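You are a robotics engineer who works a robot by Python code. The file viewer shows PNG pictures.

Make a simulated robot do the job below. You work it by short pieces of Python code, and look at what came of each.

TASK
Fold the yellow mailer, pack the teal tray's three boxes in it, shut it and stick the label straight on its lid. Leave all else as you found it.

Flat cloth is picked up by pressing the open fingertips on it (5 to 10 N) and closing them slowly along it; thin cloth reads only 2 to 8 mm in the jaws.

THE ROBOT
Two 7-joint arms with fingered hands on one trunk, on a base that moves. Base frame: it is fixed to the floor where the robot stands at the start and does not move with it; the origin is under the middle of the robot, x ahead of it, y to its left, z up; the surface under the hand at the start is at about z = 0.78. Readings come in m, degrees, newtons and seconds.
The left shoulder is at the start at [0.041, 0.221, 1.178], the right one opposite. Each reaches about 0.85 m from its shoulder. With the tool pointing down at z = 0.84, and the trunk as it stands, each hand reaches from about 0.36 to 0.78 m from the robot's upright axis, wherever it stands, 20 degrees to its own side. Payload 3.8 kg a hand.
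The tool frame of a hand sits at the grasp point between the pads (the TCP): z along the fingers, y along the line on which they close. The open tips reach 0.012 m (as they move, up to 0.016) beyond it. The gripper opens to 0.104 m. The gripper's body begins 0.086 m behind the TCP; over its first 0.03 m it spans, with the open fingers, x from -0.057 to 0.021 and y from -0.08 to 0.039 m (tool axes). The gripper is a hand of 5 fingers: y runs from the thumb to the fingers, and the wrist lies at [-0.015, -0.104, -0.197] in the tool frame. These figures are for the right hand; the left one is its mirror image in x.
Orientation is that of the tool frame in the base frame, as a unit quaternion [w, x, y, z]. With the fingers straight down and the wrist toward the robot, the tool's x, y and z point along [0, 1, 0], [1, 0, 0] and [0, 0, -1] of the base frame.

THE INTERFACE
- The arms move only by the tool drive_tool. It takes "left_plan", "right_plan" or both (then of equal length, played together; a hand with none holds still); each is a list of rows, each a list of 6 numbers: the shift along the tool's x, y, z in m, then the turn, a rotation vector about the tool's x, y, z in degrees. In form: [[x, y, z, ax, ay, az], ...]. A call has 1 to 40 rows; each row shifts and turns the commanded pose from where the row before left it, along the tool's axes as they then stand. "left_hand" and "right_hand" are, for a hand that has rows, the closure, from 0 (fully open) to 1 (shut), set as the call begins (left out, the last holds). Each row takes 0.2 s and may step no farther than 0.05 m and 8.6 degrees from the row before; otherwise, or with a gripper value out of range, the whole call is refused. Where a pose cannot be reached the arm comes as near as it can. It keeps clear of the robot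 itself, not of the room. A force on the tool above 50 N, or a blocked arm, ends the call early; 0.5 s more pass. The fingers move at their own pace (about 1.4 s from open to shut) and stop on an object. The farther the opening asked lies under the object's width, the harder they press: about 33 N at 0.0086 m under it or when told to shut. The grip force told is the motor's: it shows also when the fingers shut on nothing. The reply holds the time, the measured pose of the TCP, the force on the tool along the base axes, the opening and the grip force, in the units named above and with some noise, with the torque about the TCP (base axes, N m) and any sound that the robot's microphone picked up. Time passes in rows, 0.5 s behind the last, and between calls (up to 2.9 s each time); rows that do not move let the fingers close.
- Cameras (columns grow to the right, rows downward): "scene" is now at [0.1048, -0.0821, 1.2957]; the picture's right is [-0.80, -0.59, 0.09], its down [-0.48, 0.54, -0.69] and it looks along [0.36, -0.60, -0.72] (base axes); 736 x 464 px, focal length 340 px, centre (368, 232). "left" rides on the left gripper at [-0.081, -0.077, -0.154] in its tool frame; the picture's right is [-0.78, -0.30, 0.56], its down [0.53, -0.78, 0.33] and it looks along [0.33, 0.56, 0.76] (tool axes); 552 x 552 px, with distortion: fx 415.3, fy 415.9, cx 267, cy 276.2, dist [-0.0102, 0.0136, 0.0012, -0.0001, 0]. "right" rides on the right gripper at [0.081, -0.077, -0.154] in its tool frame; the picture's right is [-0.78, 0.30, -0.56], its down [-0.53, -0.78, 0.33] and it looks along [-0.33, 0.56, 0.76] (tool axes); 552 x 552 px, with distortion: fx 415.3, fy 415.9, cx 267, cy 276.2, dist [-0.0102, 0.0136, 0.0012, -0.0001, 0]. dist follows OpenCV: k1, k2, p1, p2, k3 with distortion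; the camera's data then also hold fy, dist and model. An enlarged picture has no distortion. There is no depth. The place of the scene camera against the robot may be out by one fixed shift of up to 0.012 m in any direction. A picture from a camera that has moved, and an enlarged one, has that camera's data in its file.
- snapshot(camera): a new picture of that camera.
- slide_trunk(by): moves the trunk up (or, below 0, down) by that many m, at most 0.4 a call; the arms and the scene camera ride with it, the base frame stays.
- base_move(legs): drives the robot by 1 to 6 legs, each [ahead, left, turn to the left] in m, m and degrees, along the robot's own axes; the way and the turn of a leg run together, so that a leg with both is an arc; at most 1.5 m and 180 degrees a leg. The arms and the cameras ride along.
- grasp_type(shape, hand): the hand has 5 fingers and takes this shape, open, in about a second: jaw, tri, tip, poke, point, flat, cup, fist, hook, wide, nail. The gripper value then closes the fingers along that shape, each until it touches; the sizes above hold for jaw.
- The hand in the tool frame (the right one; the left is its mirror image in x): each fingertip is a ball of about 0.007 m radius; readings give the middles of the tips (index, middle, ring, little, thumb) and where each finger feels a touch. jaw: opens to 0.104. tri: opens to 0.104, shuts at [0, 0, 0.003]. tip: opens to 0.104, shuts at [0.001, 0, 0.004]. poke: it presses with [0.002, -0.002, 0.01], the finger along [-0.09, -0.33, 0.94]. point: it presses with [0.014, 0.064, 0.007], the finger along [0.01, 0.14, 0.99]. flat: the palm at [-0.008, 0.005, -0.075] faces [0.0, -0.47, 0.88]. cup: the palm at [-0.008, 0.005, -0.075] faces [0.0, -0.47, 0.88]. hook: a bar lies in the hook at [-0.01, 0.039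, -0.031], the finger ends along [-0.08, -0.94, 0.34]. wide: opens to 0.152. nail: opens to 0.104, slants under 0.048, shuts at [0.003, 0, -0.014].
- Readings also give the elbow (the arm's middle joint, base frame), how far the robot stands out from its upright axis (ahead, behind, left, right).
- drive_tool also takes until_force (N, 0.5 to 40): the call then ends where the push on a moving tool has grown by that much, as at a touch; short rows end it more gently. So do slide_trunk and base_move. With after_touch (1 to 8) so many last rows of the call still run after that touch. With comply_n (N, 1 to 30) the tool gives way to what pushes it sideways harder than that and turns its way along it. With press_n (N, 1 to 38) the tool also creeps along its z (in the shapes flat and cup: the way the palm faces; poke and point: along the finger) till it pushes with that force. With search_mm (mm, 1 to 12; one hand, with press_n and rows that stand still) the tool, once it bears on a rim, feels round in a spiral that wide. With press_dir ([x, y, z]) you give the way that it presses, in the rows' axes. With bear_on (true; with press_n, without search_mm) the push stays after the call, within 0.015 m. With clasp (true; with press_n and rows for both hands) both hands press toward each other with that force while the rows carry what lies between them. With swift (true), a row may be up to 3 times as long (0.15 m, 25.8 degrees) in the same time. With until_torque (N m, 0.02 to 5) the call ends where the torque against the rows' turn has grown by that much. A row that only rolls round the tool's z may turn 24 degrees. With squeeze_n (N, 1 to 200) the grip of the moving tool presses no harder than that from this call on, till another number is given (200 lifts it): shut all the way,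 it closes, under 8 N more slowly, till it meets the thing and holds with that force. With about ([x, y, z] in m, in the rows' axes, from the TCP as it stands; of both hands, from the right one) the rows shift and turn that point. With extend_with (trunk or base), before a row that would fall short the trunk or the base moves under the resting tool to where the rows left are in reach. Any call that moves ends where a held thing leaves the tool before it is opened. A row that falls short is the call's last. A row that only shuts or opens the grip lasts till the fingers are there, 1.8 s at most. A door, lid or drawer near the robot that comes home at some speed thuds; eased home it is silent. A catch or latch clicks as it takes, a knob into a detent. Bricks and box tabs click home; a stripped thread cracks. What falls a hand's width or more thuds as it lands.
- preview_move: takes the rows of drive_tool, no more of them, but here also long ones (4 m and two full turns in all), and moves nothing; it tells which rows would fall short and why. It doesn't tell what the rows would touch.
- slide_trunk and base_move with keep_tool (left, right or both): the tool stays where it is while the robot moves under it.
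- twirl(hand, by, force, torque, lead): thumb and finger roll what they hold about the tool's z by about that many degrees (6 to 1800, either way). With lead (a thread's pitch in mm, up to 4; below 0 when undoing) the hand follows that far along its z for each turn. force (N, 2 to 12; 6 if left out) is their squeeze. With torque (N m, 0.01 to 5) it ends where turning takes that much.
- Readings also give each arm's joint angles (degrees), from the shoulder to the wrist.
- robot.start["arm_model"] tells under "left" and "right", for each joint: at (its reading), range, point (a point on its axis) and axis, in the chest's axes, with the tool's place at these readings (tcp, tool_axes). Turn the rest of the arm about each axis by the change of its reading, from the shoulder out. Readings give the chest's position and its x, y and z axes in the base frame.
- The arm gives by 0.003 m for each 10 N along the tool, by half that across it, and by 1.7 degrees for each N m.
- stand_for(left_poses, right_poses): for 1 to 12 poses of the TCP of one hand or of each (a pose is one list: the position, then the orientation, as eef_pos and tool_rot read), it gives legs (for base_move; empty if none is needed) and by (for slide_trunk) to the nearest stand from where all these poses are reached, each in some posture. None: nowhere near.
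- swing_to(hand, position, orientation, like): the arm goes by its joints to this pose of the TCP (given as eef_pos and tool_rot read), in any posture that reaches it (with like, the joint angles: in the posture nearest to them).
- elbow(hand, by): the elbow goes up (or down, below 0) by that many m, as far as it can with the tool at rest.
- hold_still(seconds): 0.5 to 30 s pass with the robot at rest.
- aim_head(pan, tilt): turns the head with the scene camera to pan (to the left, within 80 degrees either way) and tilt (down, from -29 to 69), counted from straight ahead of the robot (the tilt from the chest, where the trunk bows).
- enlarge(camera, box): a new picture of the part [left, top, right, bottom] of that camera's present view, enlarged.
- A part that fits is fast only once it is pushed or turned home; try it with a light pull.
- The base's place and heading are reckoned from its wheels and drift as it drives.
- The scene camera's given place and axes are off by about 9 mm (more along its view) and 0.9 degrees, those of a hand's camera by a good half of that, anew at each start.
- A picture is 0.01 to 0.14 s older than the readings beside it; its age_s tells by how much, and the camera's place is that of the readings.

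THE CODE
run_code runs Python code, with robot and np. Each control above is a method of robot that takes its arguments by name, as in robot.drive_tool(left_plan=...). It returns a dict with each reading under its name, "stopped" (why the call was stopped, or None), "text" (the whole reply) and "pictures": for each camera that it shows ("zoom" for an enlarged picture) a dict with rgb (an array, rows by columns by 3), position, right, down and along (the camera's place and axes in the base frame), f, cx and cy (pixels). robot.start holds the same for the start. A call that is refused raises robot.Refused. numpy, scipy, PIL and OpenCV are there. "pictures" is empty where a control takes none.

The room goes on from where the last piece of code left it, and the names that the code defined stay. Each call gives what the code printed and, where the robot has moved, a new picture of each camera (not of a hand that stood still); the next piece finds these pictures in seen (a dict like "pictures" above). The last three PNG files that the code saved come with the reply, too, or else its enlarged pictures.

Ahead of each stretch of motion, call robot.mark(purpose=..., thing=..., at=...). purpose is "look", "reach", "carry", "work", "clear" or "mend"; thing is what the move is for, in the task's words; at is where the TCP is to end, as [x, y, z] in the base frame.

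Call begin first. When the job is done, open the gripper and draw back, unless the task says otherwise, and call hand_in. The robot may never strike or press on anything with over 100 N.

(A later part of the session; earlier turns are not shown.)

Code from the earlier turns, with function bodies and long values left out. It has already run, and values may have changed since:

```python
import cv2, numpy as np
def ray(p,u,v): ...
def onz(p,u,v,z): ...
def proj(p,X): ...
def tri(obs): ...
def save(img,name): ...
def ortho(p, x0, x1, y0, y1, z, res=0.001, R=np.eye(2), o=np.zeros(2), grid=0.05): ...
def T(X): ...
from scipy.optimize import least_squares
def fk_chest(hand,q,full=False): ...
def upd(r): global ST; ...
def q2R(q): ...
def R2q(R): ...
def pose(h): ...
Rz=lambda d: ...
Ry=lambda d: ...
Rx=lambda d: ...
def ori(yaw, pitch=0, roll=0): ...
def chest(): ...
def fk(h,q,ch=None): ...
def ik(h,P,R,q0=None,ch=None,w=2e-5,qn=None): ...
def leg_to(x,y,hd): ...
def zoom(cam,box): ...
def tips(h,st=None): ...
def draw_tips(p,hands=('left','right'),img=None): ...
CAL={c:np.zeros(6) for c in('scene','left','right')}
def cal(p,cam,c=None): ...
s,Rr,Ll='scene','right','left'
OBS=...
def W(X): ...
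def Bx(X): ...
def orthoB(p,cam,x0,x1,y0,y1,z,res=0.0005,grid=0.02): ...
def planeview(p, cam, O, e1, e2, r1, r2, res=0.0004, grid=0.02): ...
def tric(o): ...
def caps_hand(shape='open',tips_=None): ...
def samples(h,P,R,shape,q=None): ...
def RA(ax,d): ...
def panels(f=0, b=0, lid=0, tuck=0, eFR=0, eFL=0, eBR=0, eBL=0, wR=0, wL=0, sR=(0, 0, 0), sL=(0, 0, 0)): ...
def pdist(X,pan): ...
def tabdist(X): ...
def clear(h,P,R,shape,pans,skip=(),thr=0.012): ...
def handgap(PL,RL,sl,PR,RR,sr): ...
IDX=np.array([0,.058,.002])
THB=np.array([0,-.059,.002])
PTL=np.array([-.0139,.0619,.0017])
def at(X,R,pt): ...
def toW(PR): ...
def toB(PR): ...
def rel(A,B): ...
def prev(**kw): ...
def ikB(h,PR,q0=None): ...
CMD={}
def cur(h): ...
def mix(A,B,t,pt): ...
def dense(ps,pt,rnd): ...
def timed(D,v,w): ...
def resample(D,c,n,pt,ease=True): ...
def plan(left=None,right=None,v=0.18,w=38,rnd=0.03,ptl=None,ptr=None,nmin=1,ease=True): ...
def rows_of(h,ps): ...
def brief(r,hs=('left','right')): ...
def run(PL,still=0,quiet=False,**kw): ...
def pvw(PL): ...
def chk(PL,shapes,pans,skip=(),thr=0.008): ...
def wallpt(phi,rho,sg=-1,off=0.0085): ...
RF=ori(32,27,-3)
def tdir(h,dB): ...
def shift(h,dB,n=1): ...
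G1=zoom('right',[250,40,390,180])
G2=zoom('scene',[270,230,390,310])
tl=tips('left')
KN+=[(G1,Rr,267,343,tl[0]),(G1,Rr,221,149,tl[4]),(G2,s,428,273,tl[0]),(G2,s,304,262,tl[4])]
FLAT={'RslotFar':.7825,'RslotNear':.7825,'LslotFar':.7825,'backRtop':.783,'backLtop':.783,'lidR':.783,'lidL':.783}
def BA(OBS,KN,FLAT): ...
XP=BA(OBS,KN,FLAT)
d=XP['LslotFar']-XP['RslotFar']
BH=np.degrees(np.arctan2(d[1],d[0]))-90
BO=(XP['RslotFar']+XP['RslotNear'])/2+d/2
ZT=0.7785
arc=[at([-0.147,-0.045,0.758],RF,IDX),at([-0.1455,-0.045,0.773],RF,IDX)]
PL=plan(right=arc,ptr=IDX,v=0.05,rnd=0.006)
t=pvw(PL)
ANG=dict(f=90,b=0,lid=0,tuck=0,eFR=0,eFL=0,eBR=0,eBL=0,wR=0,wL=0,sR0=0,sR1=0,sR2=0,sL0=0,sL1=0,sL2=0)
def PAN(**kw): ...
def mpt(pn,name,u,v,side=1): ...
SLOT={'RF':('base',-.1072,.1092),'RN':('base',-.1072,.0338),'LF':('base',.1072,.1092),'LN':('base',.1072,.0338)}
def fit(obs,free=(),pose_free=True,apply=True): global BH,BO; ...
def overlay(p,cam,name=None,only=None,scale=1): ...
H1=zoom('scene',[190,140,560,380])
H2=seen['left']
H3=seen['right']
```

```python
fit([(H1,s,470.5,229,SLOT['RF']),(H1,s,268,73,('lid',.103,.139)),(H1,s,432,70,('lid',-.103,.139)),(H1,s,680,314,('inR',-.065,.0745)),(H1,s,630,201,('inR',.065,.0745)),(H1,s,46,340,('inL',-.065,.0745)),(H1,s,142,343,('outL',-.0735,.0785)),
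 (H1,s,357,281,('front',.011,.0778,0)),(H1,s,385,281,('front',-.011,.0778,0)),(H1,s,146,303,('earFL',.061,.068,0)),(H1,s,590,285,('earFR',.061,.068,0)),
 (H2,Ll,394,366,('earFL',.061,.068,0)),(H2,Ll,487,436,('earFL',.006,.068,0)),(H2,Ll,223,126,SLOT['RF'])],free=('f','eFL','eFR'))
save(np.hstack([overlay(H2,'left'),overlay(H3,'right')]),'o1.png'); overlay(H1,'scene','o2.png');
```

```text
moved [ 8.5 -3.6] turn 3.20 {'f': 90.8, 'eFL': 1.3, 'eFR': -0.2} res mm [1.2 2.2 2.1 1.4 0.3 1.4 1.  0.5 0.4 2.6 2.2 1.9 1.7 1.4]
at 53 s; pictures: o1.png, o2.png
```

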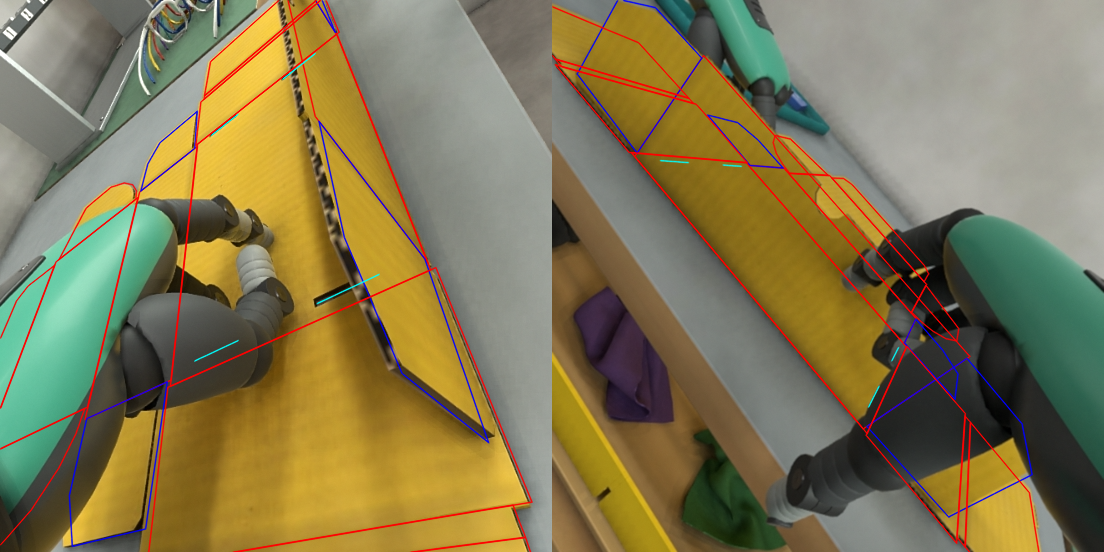

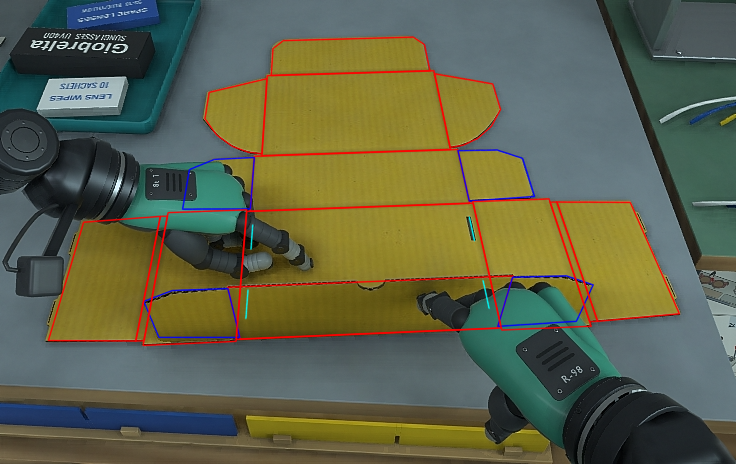

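```python
CMD.clear()
ks=[]
for phi,y in[(75,-0.04),(58,-0.015),(55,0.022)]:
    x,z=wallpt(phi,0.064); ks.append(at([x,y,z],RF,IDX))
PL=plan(right=ks,ptr=IDX,v=0.07,rnd=0.015)
t=pvw(PL); print(t); print(chk(PL,{'left':'point','right':'open'},PAN(f=70))); assert 'short' not in t
robot.mark(purpose='work',thing='fold up the front wall of the mailer',at=PL['right'][-1][0].tolist())
r=run(PL,still=2)
H1=zoom('scene',[190,140,560,380])
```

```text
9 rows: every row is in reach
near: {'r:i2-front': (-9, 1), 'r:i3-front': (-8, 1), 'r:c-front': (0, 0)} gap: (110, 't3', 'i3', 8)
t=57.9 stop=None
 r tcp[-0.1581 -0.0052  0.8024] idx[-0.1148  0.0234  0.8272] thb[-0.202  -0.0335  0.7732] F[-0.5  0.5  0.2] w=0.0915 g=0.1 q=[-30, 11, -22, 133, 12, -33, -21]
  >left_mean force: [1.78, -2.33, 15.06]
  >left_still pressing with: 15
  >left_touch: [[-0.0141, 0.0619, 0.0047], -, -, -, -]
  >right_mean force: [-0.33, -0.35, -0.63]
  >right joints allow a turn about the tool's z of: [10.0, -300.0]
at 58 s; pictures: scene, right, 087_zoom.png
```

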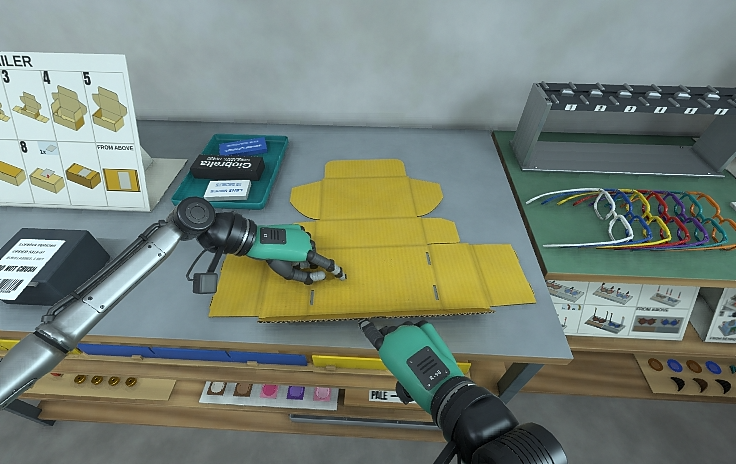

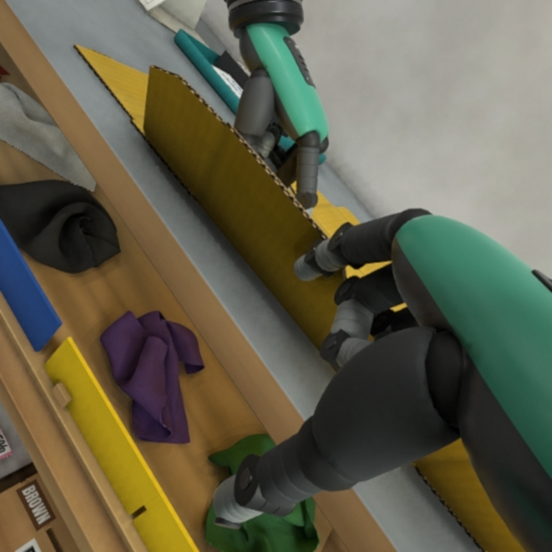

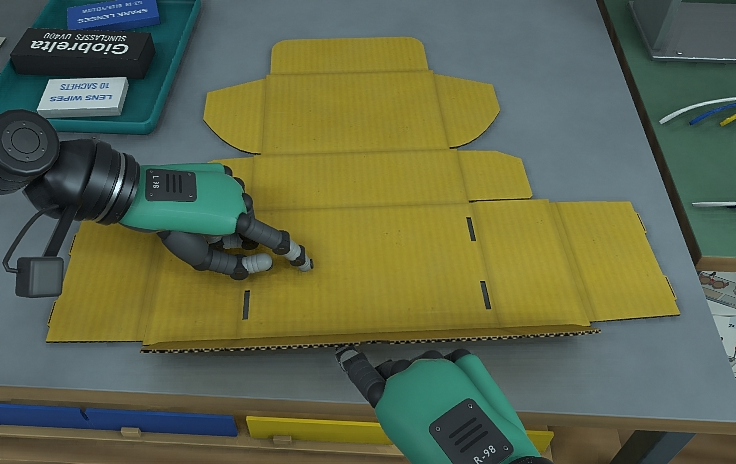

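```python
fit([(H1,s,470.5,229,SLOT['RF']),(H1,s,486,295,SLOT['RN']),(H1,s,246,305,SLOT['LN']),(H1,s,268,73,('lid',.103,.139)),(H1,s,432,70,('lid',-.103,.139)),(H1,s,680,314,('inR',-.065,.0745)),(H1,s,46,340,('inL',-.065,.0745)),
 (H1,s,141,351,('earFL',.061,.068,0)),(H1,s,600,332,('earFR',.061,.068,0)),(seen['right'],Rr,151,66,('earFL',.061,.068,0))],free=('f',))
print(r['right_fingertips'], toB(pose('left'))[0], Bx(tips('left')))
for f_ in(110,120,130,135): print(f_,clear('left',*toB(pose('left')),'point',PAN(f=f_),skip=('i3',),thr=0.005))
for yaw,pit,rol in[(-80,8,0),(-90,10,0),(-90,5,15),(-85,10,10)]:
  for X in([0.035,0.03,0.788],[0.045,0.03,0.788],[0.03,0.0,0.788]):
    R=ori(yaw,pit,rol); k=at(X,R,PTL)
    print(yaw,pit,rol,X,ikB('left',k),clear('left',*k,'point',PAN(f=135),skip=('i3','i2')))
```

```text
moved [-0.   0.3] turn 0.00 {'f': 54.3} res mm [0.6 0.7 0.7 2.9 1.8 1.  1.1 2.  1.9 1.6]
[[0.0014, 0.0575, 0.0014], [-0.0086, -0.0038, -0.0472], [-0.0242, -0.007, -0.0558], [-0.0362, -0.0089, -0.0617], [-0.0006, -0.0598, 0.0023]] [0.0042 0.1182 0.7743] [[-0.0005  0.0553  0.788 ]
 [ 0.0111  0.1393  0.8291]
 [ 0.0259  0.1437  0.834 ]
 [ 0.0367  0.1476  0.838 ]
 [-0.0091  0.0914  0.8072]]
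110 {}
120 {}
130 {'t1-earFL': -2}
135 {'t1-earFL': -8, 't2-earFL': 1}
-80 8 0 [0.035, 0.03, 0.788] (array([ 40.,  28., -37.,  78.,  77., -66., -59.]), np.float64(0.0), np.float64(0.0)) {}
-80 8 0 [0.045, 0.03, 0.788] (array([ 41.,  27., -37.,  75.,  78., -66., -60.]), np.float64(0.0), np.float64(0.0)) {}
-80 8 0 [0.03, 0.0, 0.788] (array([ 40.,  25., -39.,  79.,  74., -65., -55.]), np.float64(0.0), np.float64(0.0)) {}
-90 10 0 [0.035, 0.03, 0.788] (array([ 45.,  23., -37.,  66.,  83., -73., -73.]), np.float64(0.0), np.float64(0.0)) {}
-90 10 0 [0.045, 0.03, 0.788] (array([ 47.,  22., -37.,  62.,  83., -73., -75.]), np.float64(0.0), np.float64(0.0)) {}
-90 10 0 [0.03, 0.0, 0.788] (array([ 45.,  21., -39.,  67.,  81., -71., -71.]), np.float64(0.0), np.float64(0.0)) {}
-90 5 15 [0.035, 0.03, 0.788] (array([ 38.,  30., -38.,  84.,  72., -62., -68.]), np.float64(0.0), np.float64(0.0)) {}
-90 5 15 [0.045, 0.03, 0.788] (array([ 40.,  29., -39.,  82.,  73., -62., -70.]), np.float64(0.0), np.float64(0.0)) {}
-90 5 15 [0.03, 0.0, 0.788] (array([ 39.,  27., -40.,  85.,  69., -61., -65.]), np.float64(0.0), np.float64(0.0)) {}
-85 10 10 [0.035, 0.03, 0.788] (array([ 36.,  30., -36.,  83.,  76., -60., -67.]), np.float64(0.0), np.float64(0.0)) {}
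-85 10 10 [0.045, 0.03, 0.788] (array([ 38.,  28., -36.,  80.,  77., -61., -68.]), np.float64(0.0), np.float64(0.0)) {}
-85 10 10 [0.03, 0.0, 0.788] (array([ 36.,  27., -38.,  83.,  73., -59., -63.]), np.float64(0.0), np.float64(0.0)) {}
at 58 s; pictures: none, as the robot has not moved
```

```python
ks=[]
for phi,pit in[(68,27),(82,26),(96,23),(110,19),(122,15),(134,12)]:
    x,z=wallpt(phi,0.063); ks.append(at([x,0.028,z],ori(32,pit,-3),IDX))
PL=plan(right=ks,ptr=IDX,v=0.07,rnd=0.006)
t=pvw(PL); print(t); print(chk(PL,{'left':'point','right':'open'},lambda t:PAN(f=58+76*t),skip=('i3','i2'))); assert 'short' not in t
robot.mark(purpose='work',thing='fold up the front wall of the mailer',at=PL['right'][-1][0].tolist())
r=run(PL,still=2)
H1=zoom('scene',[190,140,560,380])
```

```text
8 rows: every row is in reach
near: {} gap: (43, 'i2', 'i3', 7)
t=60.9 stop=None
 r tcp[-0.0804 -0.0018  0.8221] idx[-0.0303  0.0304  0.8343] thb[-0.1289 -0.0334  0.8068] F[-3.7  1.1  2.9] w=0.0965 g=0.1 q=[1, 13, -28, 125, 9, -64, -3]
  >left_mean force: [4.03, -4.07, 14.4]
  >left_still pressing with: 15
  >left_touch: [[-0.0149, 0.0624, 0.0034], -, -, -, [-0.025, -0.0175, -0.0702]]
  >right_mean force: [-4.23, 1.54, 2.65]
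  >right_touch: [[-0.0041, 0.0666, 0.0045], -, -, -, -]
  >right joints allow a turn about the tool's z of: [20.0, -230.0]
at 61 s; pictures: scene, right, left, 091_zoom.png
```

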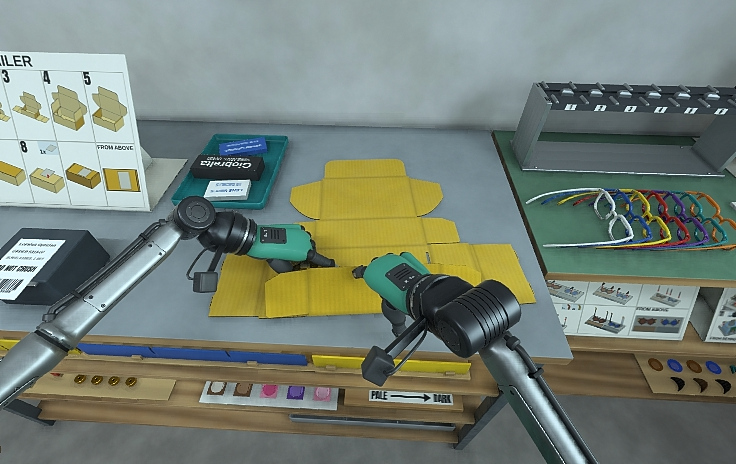

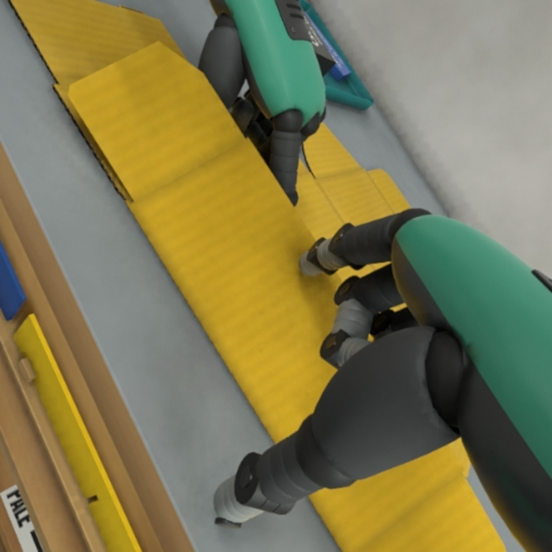

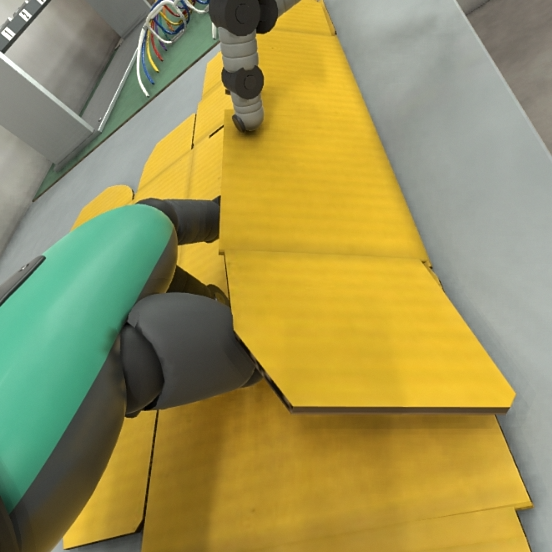

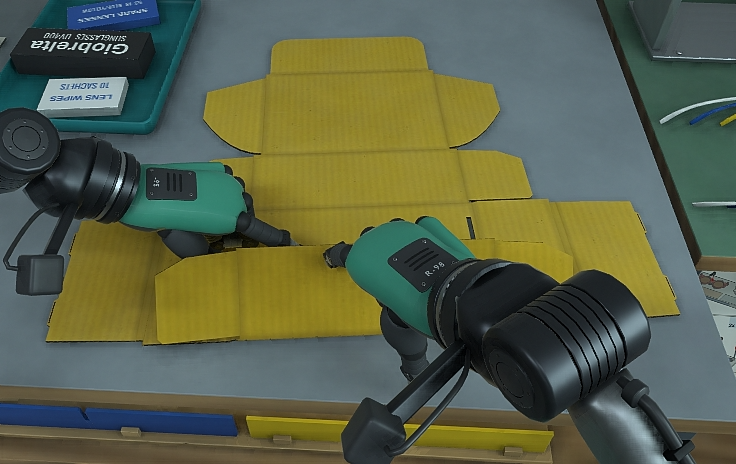

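```python
x,z=wallpt(112,0.07); k1=at([x,0.02,z+0.004],ori(32,14,-3),IDX)
k2=at([-0.085,-0.02,0.885],ori(36,12,0),IDX)
k3=(np.array([-0.04,-0.14,0.90]),ori(42,12,0))
RS=ori(45,12,0)
k4=(np.array([0.165,-0.165,0.83]),RS)
PL=plan(right=[k1,k2,k3,k4],v=0.16,rnd=0.03)
t=pvw(PL); print(t); print(chk(PL,{'left':'point','right':'open'},PAN(f=92),skip=('i3','i2'))); 
print(prev(right=[k1,k2,k3,k4,(np.array([0.195,-0.125,0.79]),ori(45,20))]), ikB('right',(np.array([0.195,-0.125,0.79]),ori(45,20))))
assert 'short' not in t
robot.mark(purpose='reach',thing="the mailer's lid, to raise the back wall",at=PL['right'][-1][0].tolist())
r=run(PL,right_hand=0.58,still=2)
print(r['right_fingertips'])
H1=zoom('scene',[190,140,560,380]); H4=zoom('right',[180,200,440,460])
```

```text
16 rows: every row is in reach
near: {'r:c-front': (-4, 0), 'r:i1-front': (6, 0)} gap: (55, 'i2', 'i3', 0)
every row is in reach (array([ 56.,   3.,  -0.,  33.,  56., -54., -73.]), np.float64(0.1), np.float64(0.0))
t=67.4 stop=None
 r tcp[ 0.1658 -0.1663  0.8288] idx[ 0.1823 -0.1472  0.8484] thb[ 0.1425 -0.1886  0.8381] F[-0.4 -0.1 -0.4] w=0.0436 g=0.0 q=[51, 15, -16, 54, 59, -62, -53]
  >left_mean force: [2.04, -2.29, 15.14]
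  >left_still pressing with: 15
  >left_touch: [[-0.0149, 0.063, 0.004], -, -, -, -]
  >right_mean force: [0.41, -0.03, 0.14]
  >right joints allow a turn about the tool's z of: [130.0, -20.0]
[[0.0019, 0.0287, -0.0139], [-0.0086, -0.0038, -0.0472], [-0.025, -0.0071, -0.0555], [-0.0366, -0.0087, -0.0611], [0.0005, -0.0296, -0.0159]]
at 67 s; pictures: scene, right, 096_zoom.png, 097_zoom.png
```

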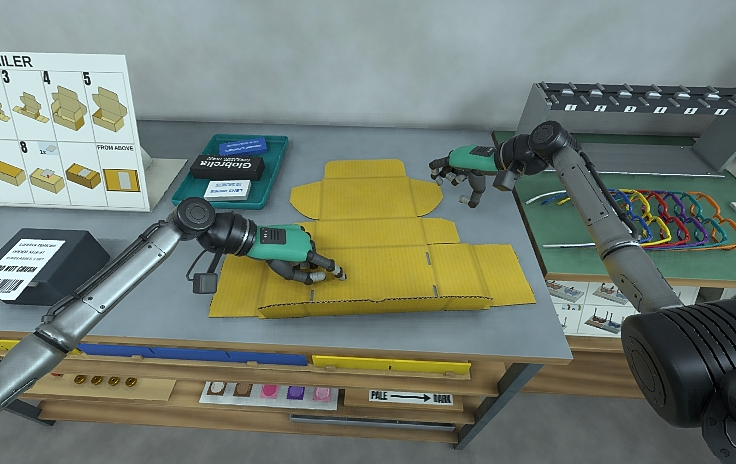

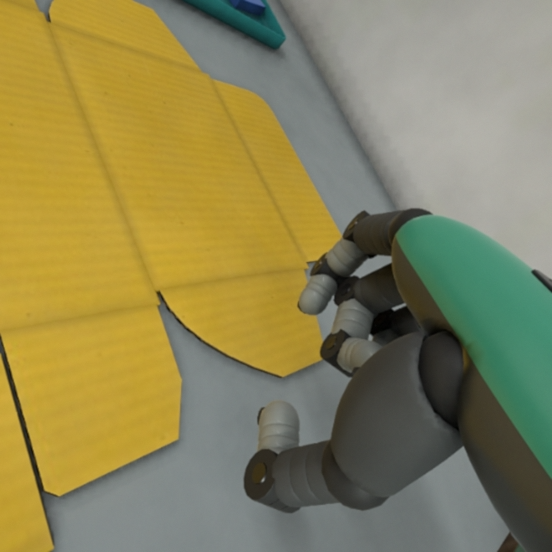

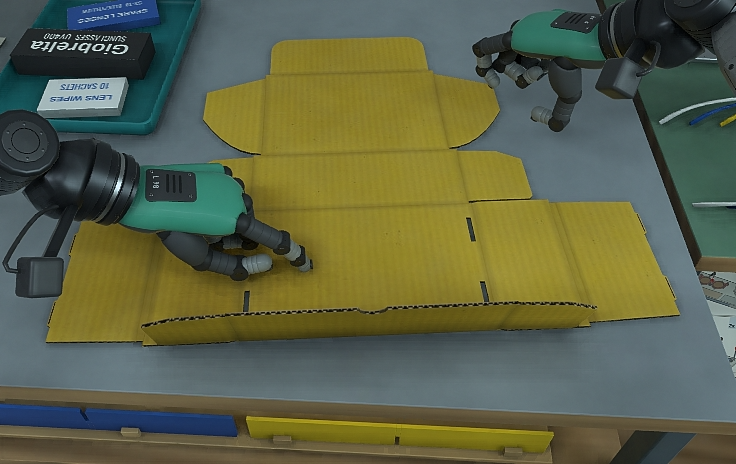

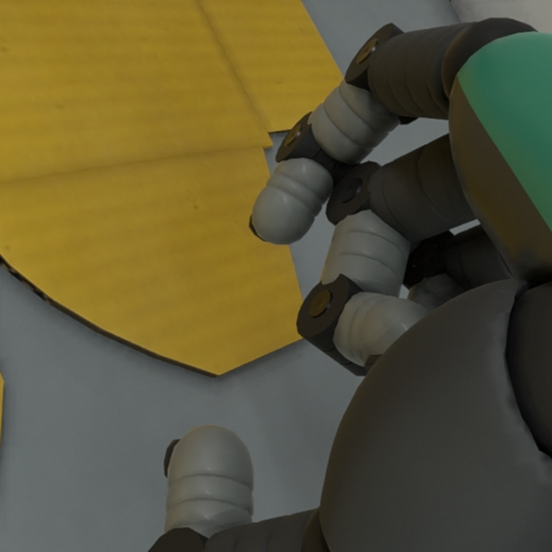

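```python
fit([(H1,s,470.5,229,SLOT['RF']),(H1,s,268,73,('lid',.103,.139)),(H1,s,432,70,('lid',-.103,.139)),(H1,s,680,314,('inR',-.065,.0745)),(H1,s,46,340,('inL',-.065,.0745)),
 (H1,s,142,327,('earFL',.061,.068,0)),(H1,s,596,308,('earFR',.061,.068,0)),(H1,s,357,309,('front',.011,.0778,0)),(H1,s,387,309,('front',-.011,.0778,0))],free=('f','eFL','eFR'))
D2=zoom('scene',[420,140,510,220]); R2=seen['right']
P,R=pose('right'); print('view dir in tool',(P-cal(D2,'scene')['position'])@R)
for n,o in {'wing2':[(H4,Rr,218,376),(H1,s,500,108)],'wing1':[(H4,Rr,302,340)]}.items():
    if len(o)>1: X,e=tric(o); print(n,Bx(X),e)
for u,v in[(218,376),(160,358),(100,331),(50,300),(302,338)]: print(Bx(onz(cal(H4,'right'),u,v,0.7815)))
save(planeview(D2,'scene',P+0.002*R[:,0],R[:,1],R[:,2],(-0.08,0.08),(-0.10,0.01),res=0.0002,grid=0.01),'h1.png')
save(D2['rgb'],'h2.png')
```

```text
moved [0.4 0.2] turn -0.10 {'f': 74.0, 'eFL': -1.7, 'eFR': -1.3} res mm [0.3 2.7 1.9 1.2 1.1 2.2 1.5 0.5 0.6]
view dir in tool [-0.5055  0.1342  0.4976]
wing2 [ 0.2111 -0.1707  0.7825] [np.float64(0.0015568578496088735), np.float64(0.0015568578496087478)]
[ 0.2099 -0.1709  0.7815]
[ 0.1923 -0.1605  0.7815]
[ 0.1767 -0.1484  0.7815]
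[ 0.1656 -0.1368  0.7815]
[ 0.2519 -0.1704  0.7815]
at 67 s; pictures: h1.png, h2.png
```

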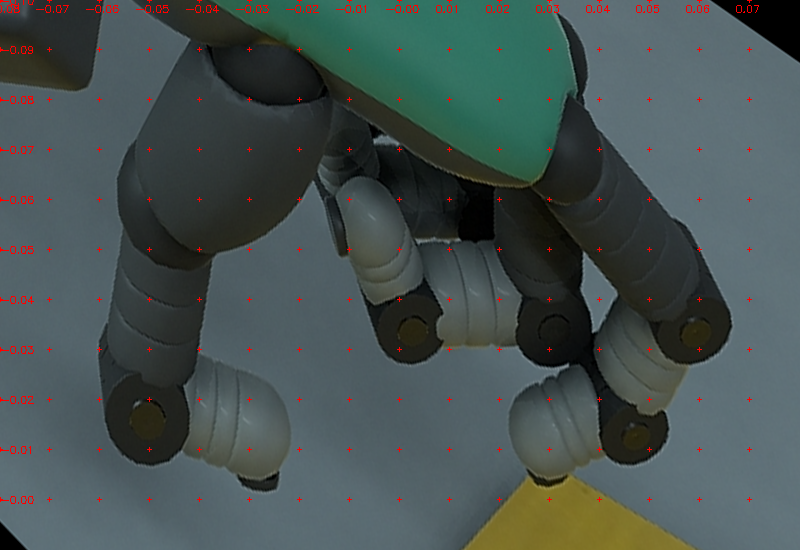

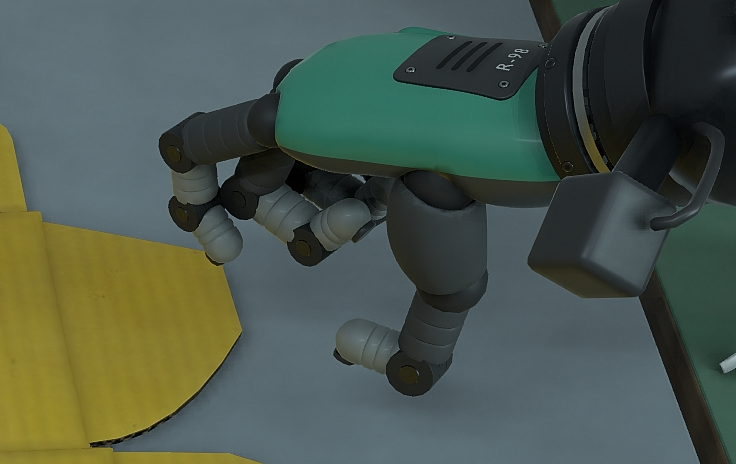

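```python
CMD.clear()
r=run({'left':[pose('left')]*3},press_n=22,press_dir=tdir('left',[0,0,-1]),bear_on=True)
NT=np.array([0.0005,-0.0245,-0.0065])     # front edge of the thumbnail
RS=ori(52,10); dS=np.array([np.cos(np.radians(52)),np.sin(np.radians(52)),0]); E0=np.array([0.1845,-0.1545,ZT])
PL=plan(right=[at(E0-0.010*dS+[0,0,0.009],RS,NT)],v=0.08)
t=pvw(PL); print(t); assert 'short' not in t
robot.mark(purpose='reach',thing="the mailer's lid, to raise the back wall",at=(PL['right'][-1][0]-[0,0,0.009]).tolist())
r=run(PL)
r=run({'right':shift('right',[0,0,-0.016],8)},until_force=2)
P,R=toB(pose('right')); print(P+R@NT, r['right_fingertips'][4])
H4=zoom('right',[200,340,340,480]); D2=zoom('scene',[400,170,480,230])
```

```text
t=68.4 stop=None
 l tcp[0.0034 0.1187 0.7713] idx[-0.0007  0.0552  0.7845] thb[-0.0109  0.0922  0.8038] F[ 1.5  0.3 20.4] w=0.0000 g=0.1 q=[31, 34, -32, 85, 84, -64, -65]
  >left_mean force: [1.35, 0.03, 18.54]
  >left_still pressing with: 22
  >left_touch: [[-0.0139, 0.0635, 0.0032], -, -, -, -]
  >right_mean force: [-0.11, 0.04, -0.12]
  >left joints allow a turn about the tool's z of: [130.0, -160.0]
6 rows: right hand would fall short: row 5, 6 (row 5: the arm is stretched; short by 0.008 m and 1.0 degrees; the last pose is in reach with the trunk moved by -0.1 m; with extend_with the robot looks for a place from which the rows are in reach)
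Traceback (most recent call last):
  File "code37", line 7, in <module>
    t=pvw(PL); print(t); assert 'short' not in t
                                ^^^^^^^^^^^^^^^^
AssertionError
at 68 s; pictures: scene, left
```

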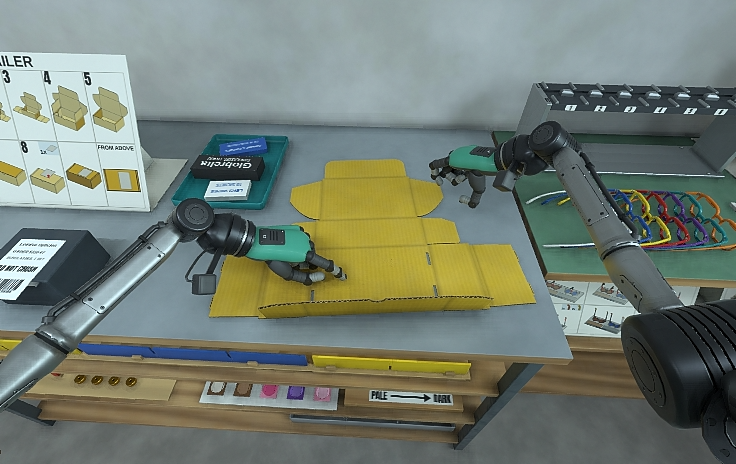

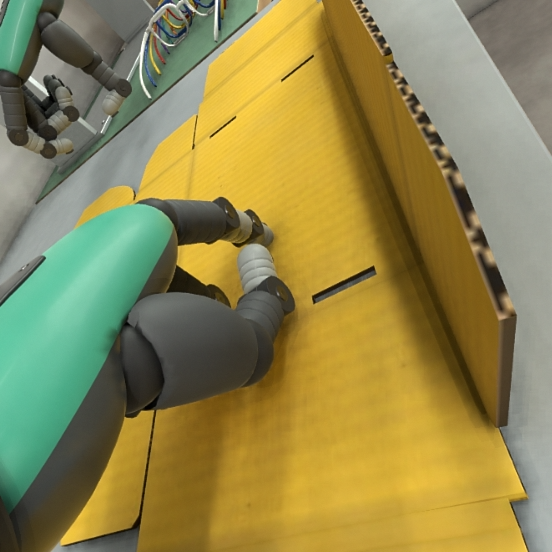

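```python
robot.mark(purpose='reach',thing="the mailer's lid, to raise the back wall",at=pose('right')[0].tolist())
r=upd(robot.slide_trunk(by=-0.10,keep_tool='both')); CMD.clear(); brief(r)
print(r['chest position'],r['chest axes'],r['trunk travel left (down, up)'],r['stands out'],Bx(r['chest position']))
```

```text
t=70.7 stop=None
 l tcp[0.0034 0.1182 0.7723] idx[-0.0008  0.055   0.7861] thb[-0.0109  0.0916  0.8048] F[ 2.1 -0.6 21.3] w=0.0000 g=0.1 q=[37, 42, -26, 106, 84, -70, -48]
 r tcp[ 0.1646 -0.1661  0.8302] idx[ 0.181  -0.147   0.8498] thb[ 0.1413 -0.1885  0.8395] F[ 0.5  0.1 -0.3] w=0.0436 g=0.1 q=[55, 20, -14, 78, 56, -75, -36]
  >left_still pressing with: 22
  >left_touch: [[-0.0139, 0.0641, 0.0048], -, -, -, -]
[0.0024, -0.407, 1.0787] [[0.9232, -0.3073, -0.231], [0.3159, 0.9488, 0.0002], [0.2191, -0.0732, 0.973]] [-0.155, 0.302] [0.721, 0.355, 0.484, 0.381] [-0.46    0.0349  1.0787]
at 71 s; pictures: scene
```

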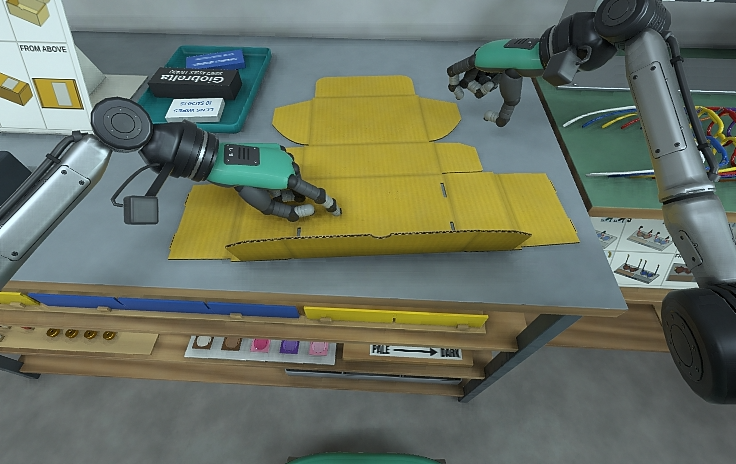

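```python
NT=np.array([0.0005,-0.0245,-0.0065])
RS=ori(52,10); dS=np.array([np.cos(np.radians(52)),np.sin(np.radians(52)),0]); E0=np.array([0.1845,-0.1545,ZT])
PL=plan(right=[at(E0-0.010*dS+[0,0,0.009],RS,NT)],v=0.08)
t=pvw(PL); print(t); assert 'short' not in t
robot.mark(purpose='reach',thing="the mailer's lid, to raise the back wall",at=(PL['right'][-1][0]-[0,0,0.009]).tolist())
r=run(PL)
r=run({'right':shift('right',[0,0,-0.016],8)},until_force=2)
P,R=toB(pose('right')); print(P+R@NT, r['right_fingertips'][4])
H4=zoom('right',[200,340,340,480]); 
def zoomat(cam,XB,half):
    p=robot.snapshot(camera=cam)['pictures'][cam]; u,v=proj(cal(p,cam),W(XB))[0]; Hh,Ww=p['rgb'].shape[:2]
    hx=half*Ww/Hh; u=np.clip(u,hx,Ww-hx); v=np.clip(v,half,Hh-half)
    return zoom(cam,[u-hx,v-half,u+hx,v+half])
D2=zoomat('scene',E0,38); D3=zoomat('left',E0,46)
```

```text
6 rows: every row is in reach
t=72.9 stop=None
 r tcp[ 0.1971 -0.1434  0.7831] idx[ 0.2114 -0.1217  0.8017] thb[ 0.1772 -0.1684  0.7938] F[ 0.6 -0.   0.8] w=0.0436 g=0.0 q=[64, 14, -18, 57, 59, -72, -51]
  >left_still pressing with: 22
  >left_touch: [[-0.0149, 0.0632, 0.004], -, -, -, -]
  >right joints allow a turn about the tool's z of: [140.0, -20.0]
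t=74.3 stop=stopped in row 5 (right hand): the force on the tool changed by as much as was asked; the commanded pose now lies on the row's line, as far along as the tool got
 r tcp[ 0.1971 -0.1424  0.7775] idx[ 0.2114 -0.1207  0.7961] thb[ 0.1772 -0.1673  0.7882] F[ 0.1 -0.5  0.6] w=0.0436 g=0.0 q=[64, 14, -18, 56, 59, -72, -51]
  >left_still pressing with: 22
  >left_touch: [[-0.015, 0.0625, 0.0044], -, -, -, -]
  >right_touch: [-, -, -, -, [-0.0025, -0.0333, -0.0071]]
  >right joints allow a turn about the tool's z of: [140.0, -20.0]
  >stopped in row 5 (right hand): the force on the tool changed by as much as was asked; the commanded pose now lies on the row's line, as far along as the tool got
[ 0.1813 -0.1621  0.7798] [0.0005, -0.0296, -0.0159]
at 74 s; pictures: scene, right, 108_zoom.png, 110_zoom.png, 112_zoom.png
```

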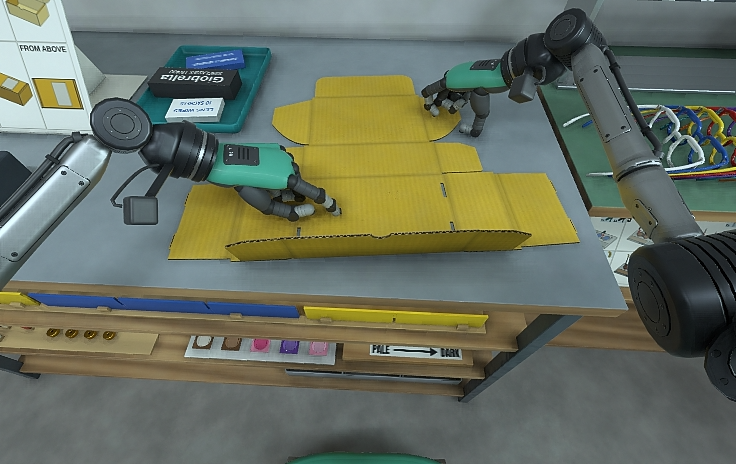

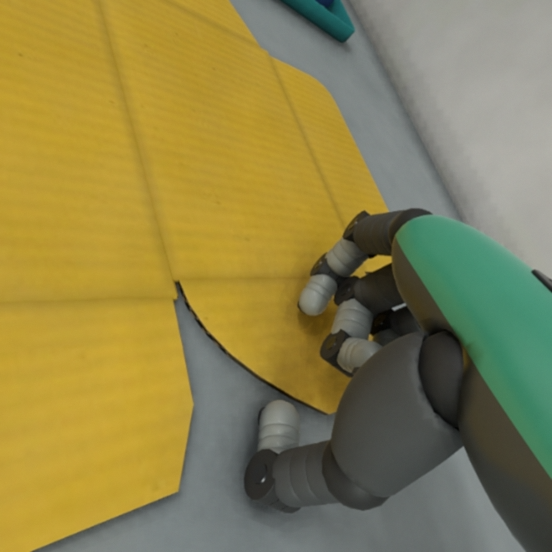

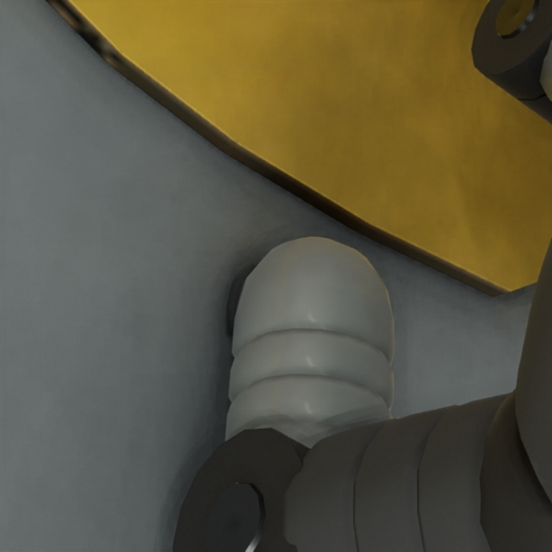

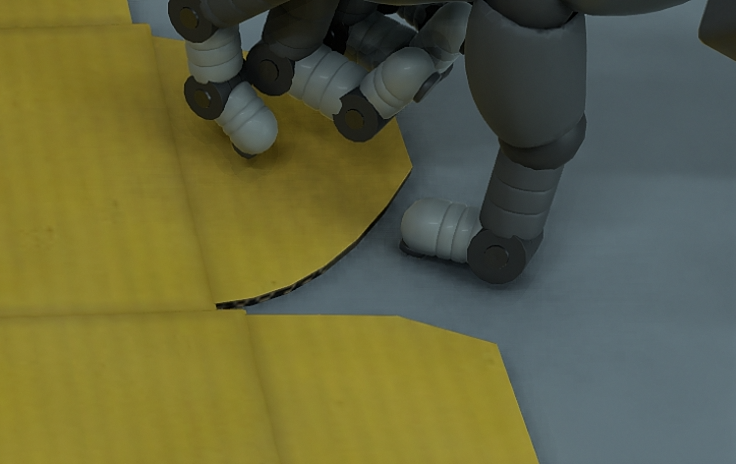

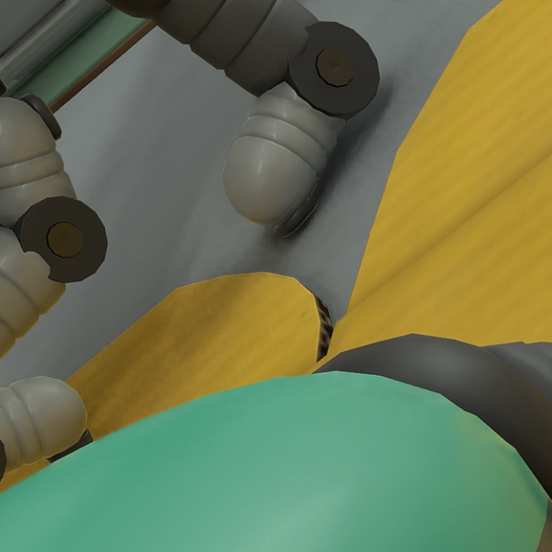

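```python
robot.mark(purpose='work',thing="get the thumbnail under the lid's wing",at=(pose('right')[0]+Rz(BH)@dS*0.012).tolist())
P,R=toB(cur('right')); X=P+R@NT
RS=ori(52,7.5)
PL=plan(right=[at(X+0.003*dS+[0,0,-0.0008],RS,NT),at(X+0.016*dS+[0,0,-0.0008],RS,NT)],ptr=NT,v=0.01,rnd=0,ease=False)
r=run(PL,until_force=2.5)
P,R=toB(pose('right')); print(P+R@NT,(P+R@NT-E0)@dS, r['right_fingertips'][4])
H4=zoom('right',[200,340,340,480]); D2=zoomat('scene',E0,38); D3=zoomat('left',E0,46)
```

```text
t=76.5 stop=stopped in row 9 (right hand): the force on the tool changed by as much as was asked; the commanded pose now lies on the row's line, as far along as the tool got
 r tcp[ 0.2021 -0.1339  0.778 ] idx[ 0.2171 -0.1118  0.7955] thb[ 0.1823 -0.1584  0.7899] F[-1.4 -0.8  0.3] w=0.0434 g=0.1 q=[66, 12, -20, 52, 57, -72, -50]
  >left_still pressing with: 22
  >left_touch: [[-0.015, 0.0636, 0.0038], -, -, -, -]
  >right_touch: [-, -, -, -, [-0.0017, -0.0276, -0.0062]]
  >right joints allow a turn about the tool's z of: [130.0, -20.0]
  >stopped in row 9 (right hand): the force on the tool changed by as much as was asked; the commanded pose now lies on the row's line, as far along as the tool got
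[ 0.1862 -0.1534  0.7813] 0.0018993503205253634 [0.0005, -0.0296, -0.0159]
at 77 s; pictures: scene, right, left, 115_zoom.png, 117_zoom.png, 119_zoom.png
```

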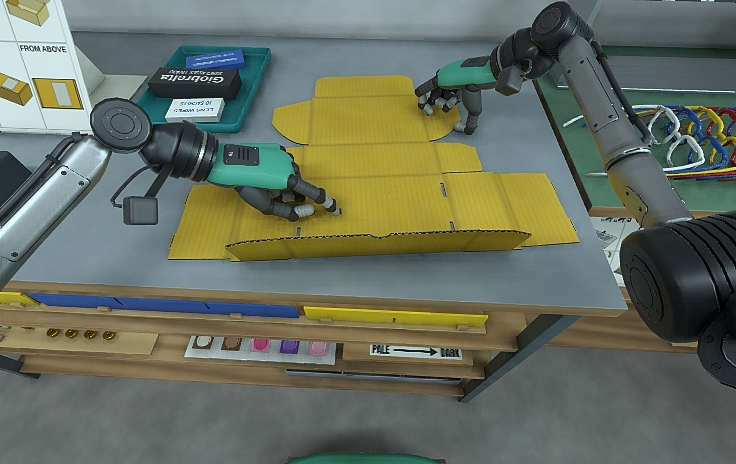

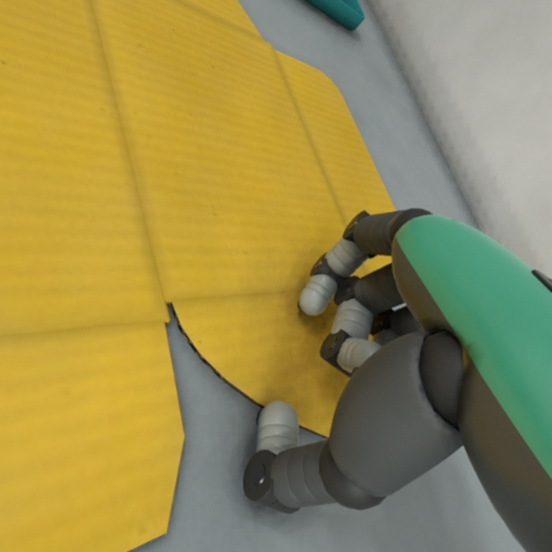

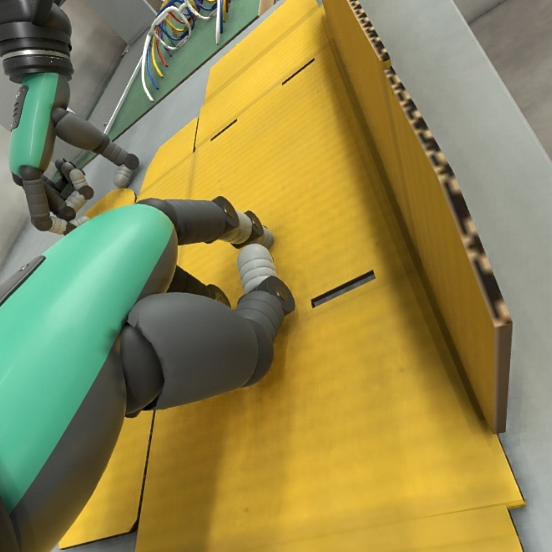

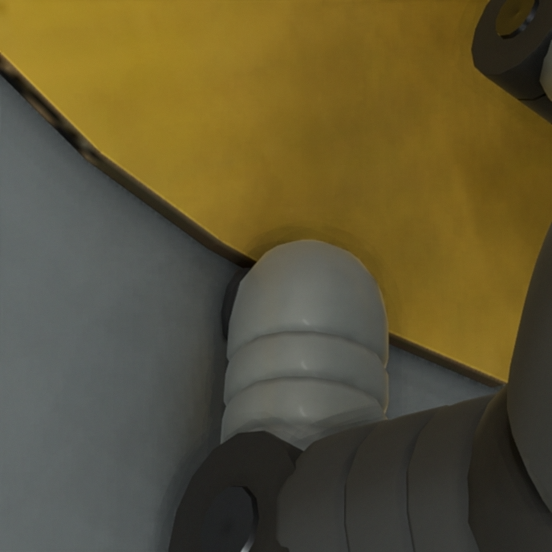

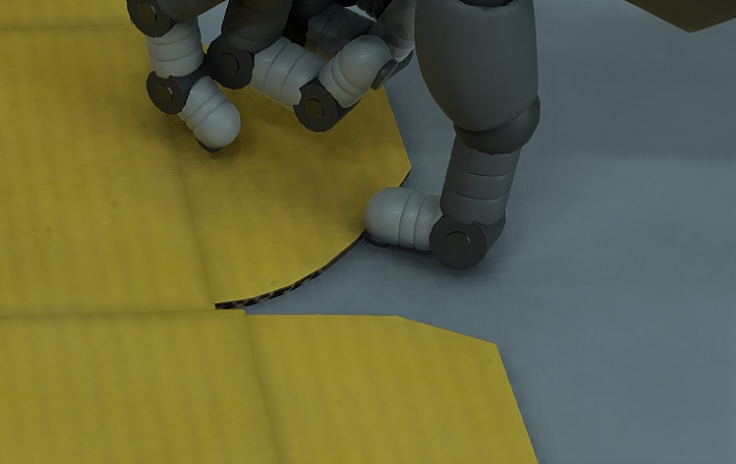

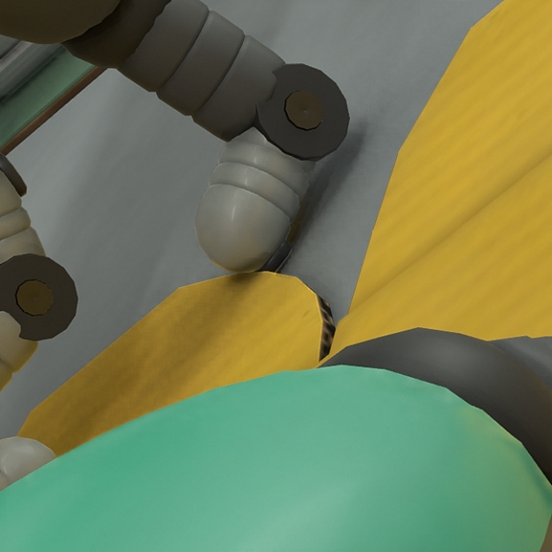

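```python
robot.mark(purpose='work',thing="lift the lid's wing by its edge",at=(pose('right')[0]+[0,0,0.014]).tolist())
dP=np.array([np.cos(np.radians(62)),np.sin(np.radians(62)),0])
ps=[cur('right')]*3+shift('right',[0,0.001,0.014],7)
r=run({'right':ps},press_n=3,press_dir=tdir('right',dP))
P,R=toB(pose('right')); print(P+R@NT,(P+R@NT-E0)@dS, r['right_fingertips'][4])
D2=zoomat('scene',E0,38); D3=zoomat('left',E0,60)
```

```text
t=79.0 stop=None
 r tcp[ 0.2041 -0.1293  0.7913] idx[ 0.2191 -0.1072  0.8088] thb[ 0.1843 -0.1537  0.8032] F[ 0.7  0.2 -0.1] w=0.0440 g=0.0 q=[67, 12, -20, 53, 56, -73, -48]
  >left_still pressing with: 22
  >left_touch: [[-0.0163, 0.0646, 0.004], -, -, -, -]
  >right joints allow a turn about the tool's z of: [140.0, -20.0]
[ 0.1882 -0.1487  0.7946] 0.006786453146218774 [0.0005, -0.0296, -0.0159]
at 79 s; pictures: scene, right, 123_zoom.png, 125_zoom.png
```

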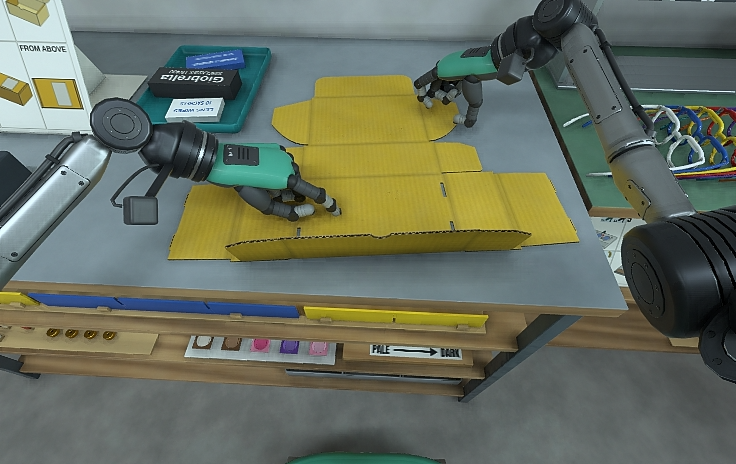

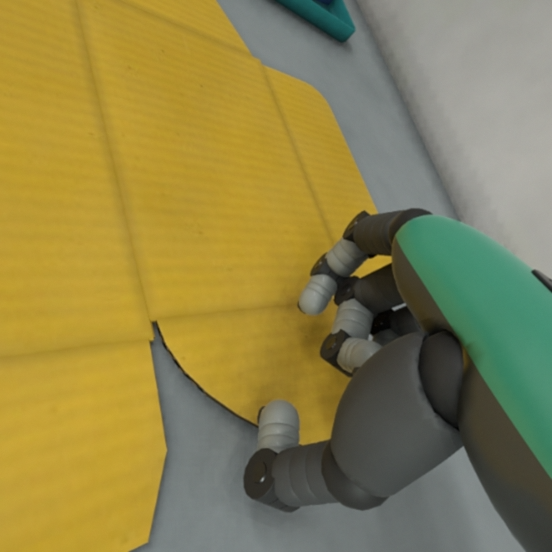

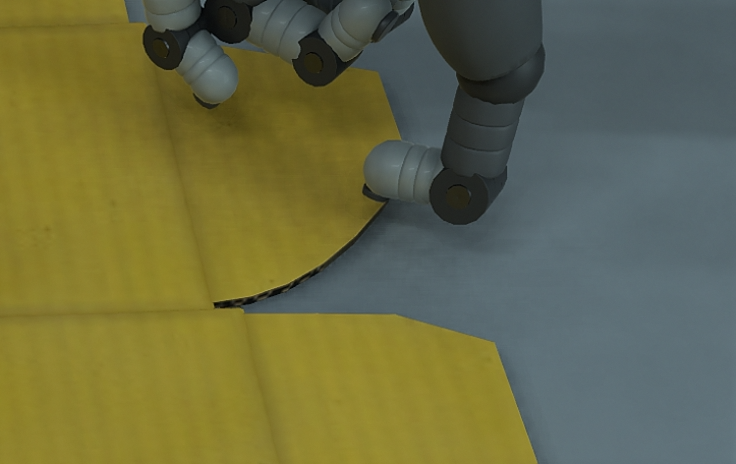

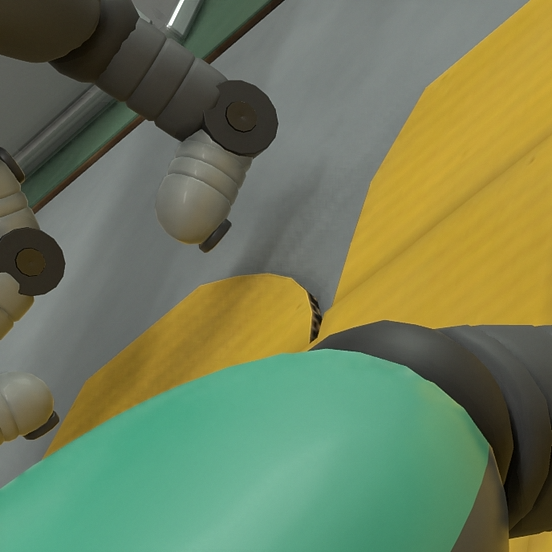

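```python
H1=zoom('scene',[150,60,600,290])
CMD.clear()
dS=np.array([np.cos(np.radians(59)),np.sin(np.radians(59)),0]); E0=np.array([0.204,-0.1665,ZT])
RS=ori(59,8)
PL=plan(right=[at(E0-0.022*dS+[0,0,0.032],RS,THB),at(E0-0.012*dS+[0,0,0.018],RS,THB)],v=0.03,ptr=THB,rnd=0.01)
t=pvw(PL); print(t); assert 'short' not in t
print(prev(right=[at(E0+[0,0,0.02],ori(59,30),THB),at(E0+[0,0,0.025],ori(59,55),THB)]),ikB('right',at(E0+[0,0,0.025],ori(59,55),THB)))
robot.mark(purpose='mend',thing="get the thumb under the lid's wing",at=PL['right'][-1][0].tolist())
r=run(PL,right_hand=0.0)
r=run({'right':shift('right',[0,0,-0.014],7)},until_force=2)
print(r['right_fingertips'][4])
D2=zoomat('scene',E0,38); D3=zoomat('left',E0,60)
```

```text
10 rows: every row is in reach
every row is in reach (array([ 64.,   8.,  11.,  39.,  88., -75., -90.]), np.float64(0.0), np.float64(0.0))
t=81.4 stop=None
 r tcp[ 0.228  -0.1266  0.8067] idx[ 0.2555 -0.0802  0.8106] thb[ 0.1973 -0.1774  0.7965] F[ 0.6 -1.3 -1.2] w=0.0953 g=0.0 q=[82, 7, -19, 28, 60, -73, -65]
  >left_still pressing with: 22
  >left_touch: [[-0.0152, 0.0628, 0.0038], -, -, -, -]
  >right joints allow a turn about the tool's z of: [130.0, 0.0]
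t=83.5 stop=stopped in row 7 (right hand): the force on the tool changed by as much as was asked; the commanded pose now lies on the row's line, as far along as the tool got
 r tcp[ 0.2266 -0.1294  0.796 ] idx[ 0.2541 -0.0831  0.7999] thb[ 0.1958 -0.1802  0.7858] F[0.7 0.8 0.8] w=0.0936 g=0.1 q=[81, 7, -19, 27, 60, -72, -66]
  >left_still pressing with: 22
  >left_touch: [[-0.0153, 0.0628, 0.0042], -, -, -, -]
  >right_touch: [-, -, -, -, [-0.0001, -0.0611, 0.0079]]
  >right joints allow a turn about the tool's z of: [130.0, 0.0]
  >stopped in row 7 (right hand): the force on the tool changed by as much as was asked; the commanded pose now lies on the row's line, as far along as the tool got
[0.0002, -0.0602, 0.0016]
at 84 s; pictures: scene, right, 127_zoom.png, 133_zoom.png, 135_zoom.png
```

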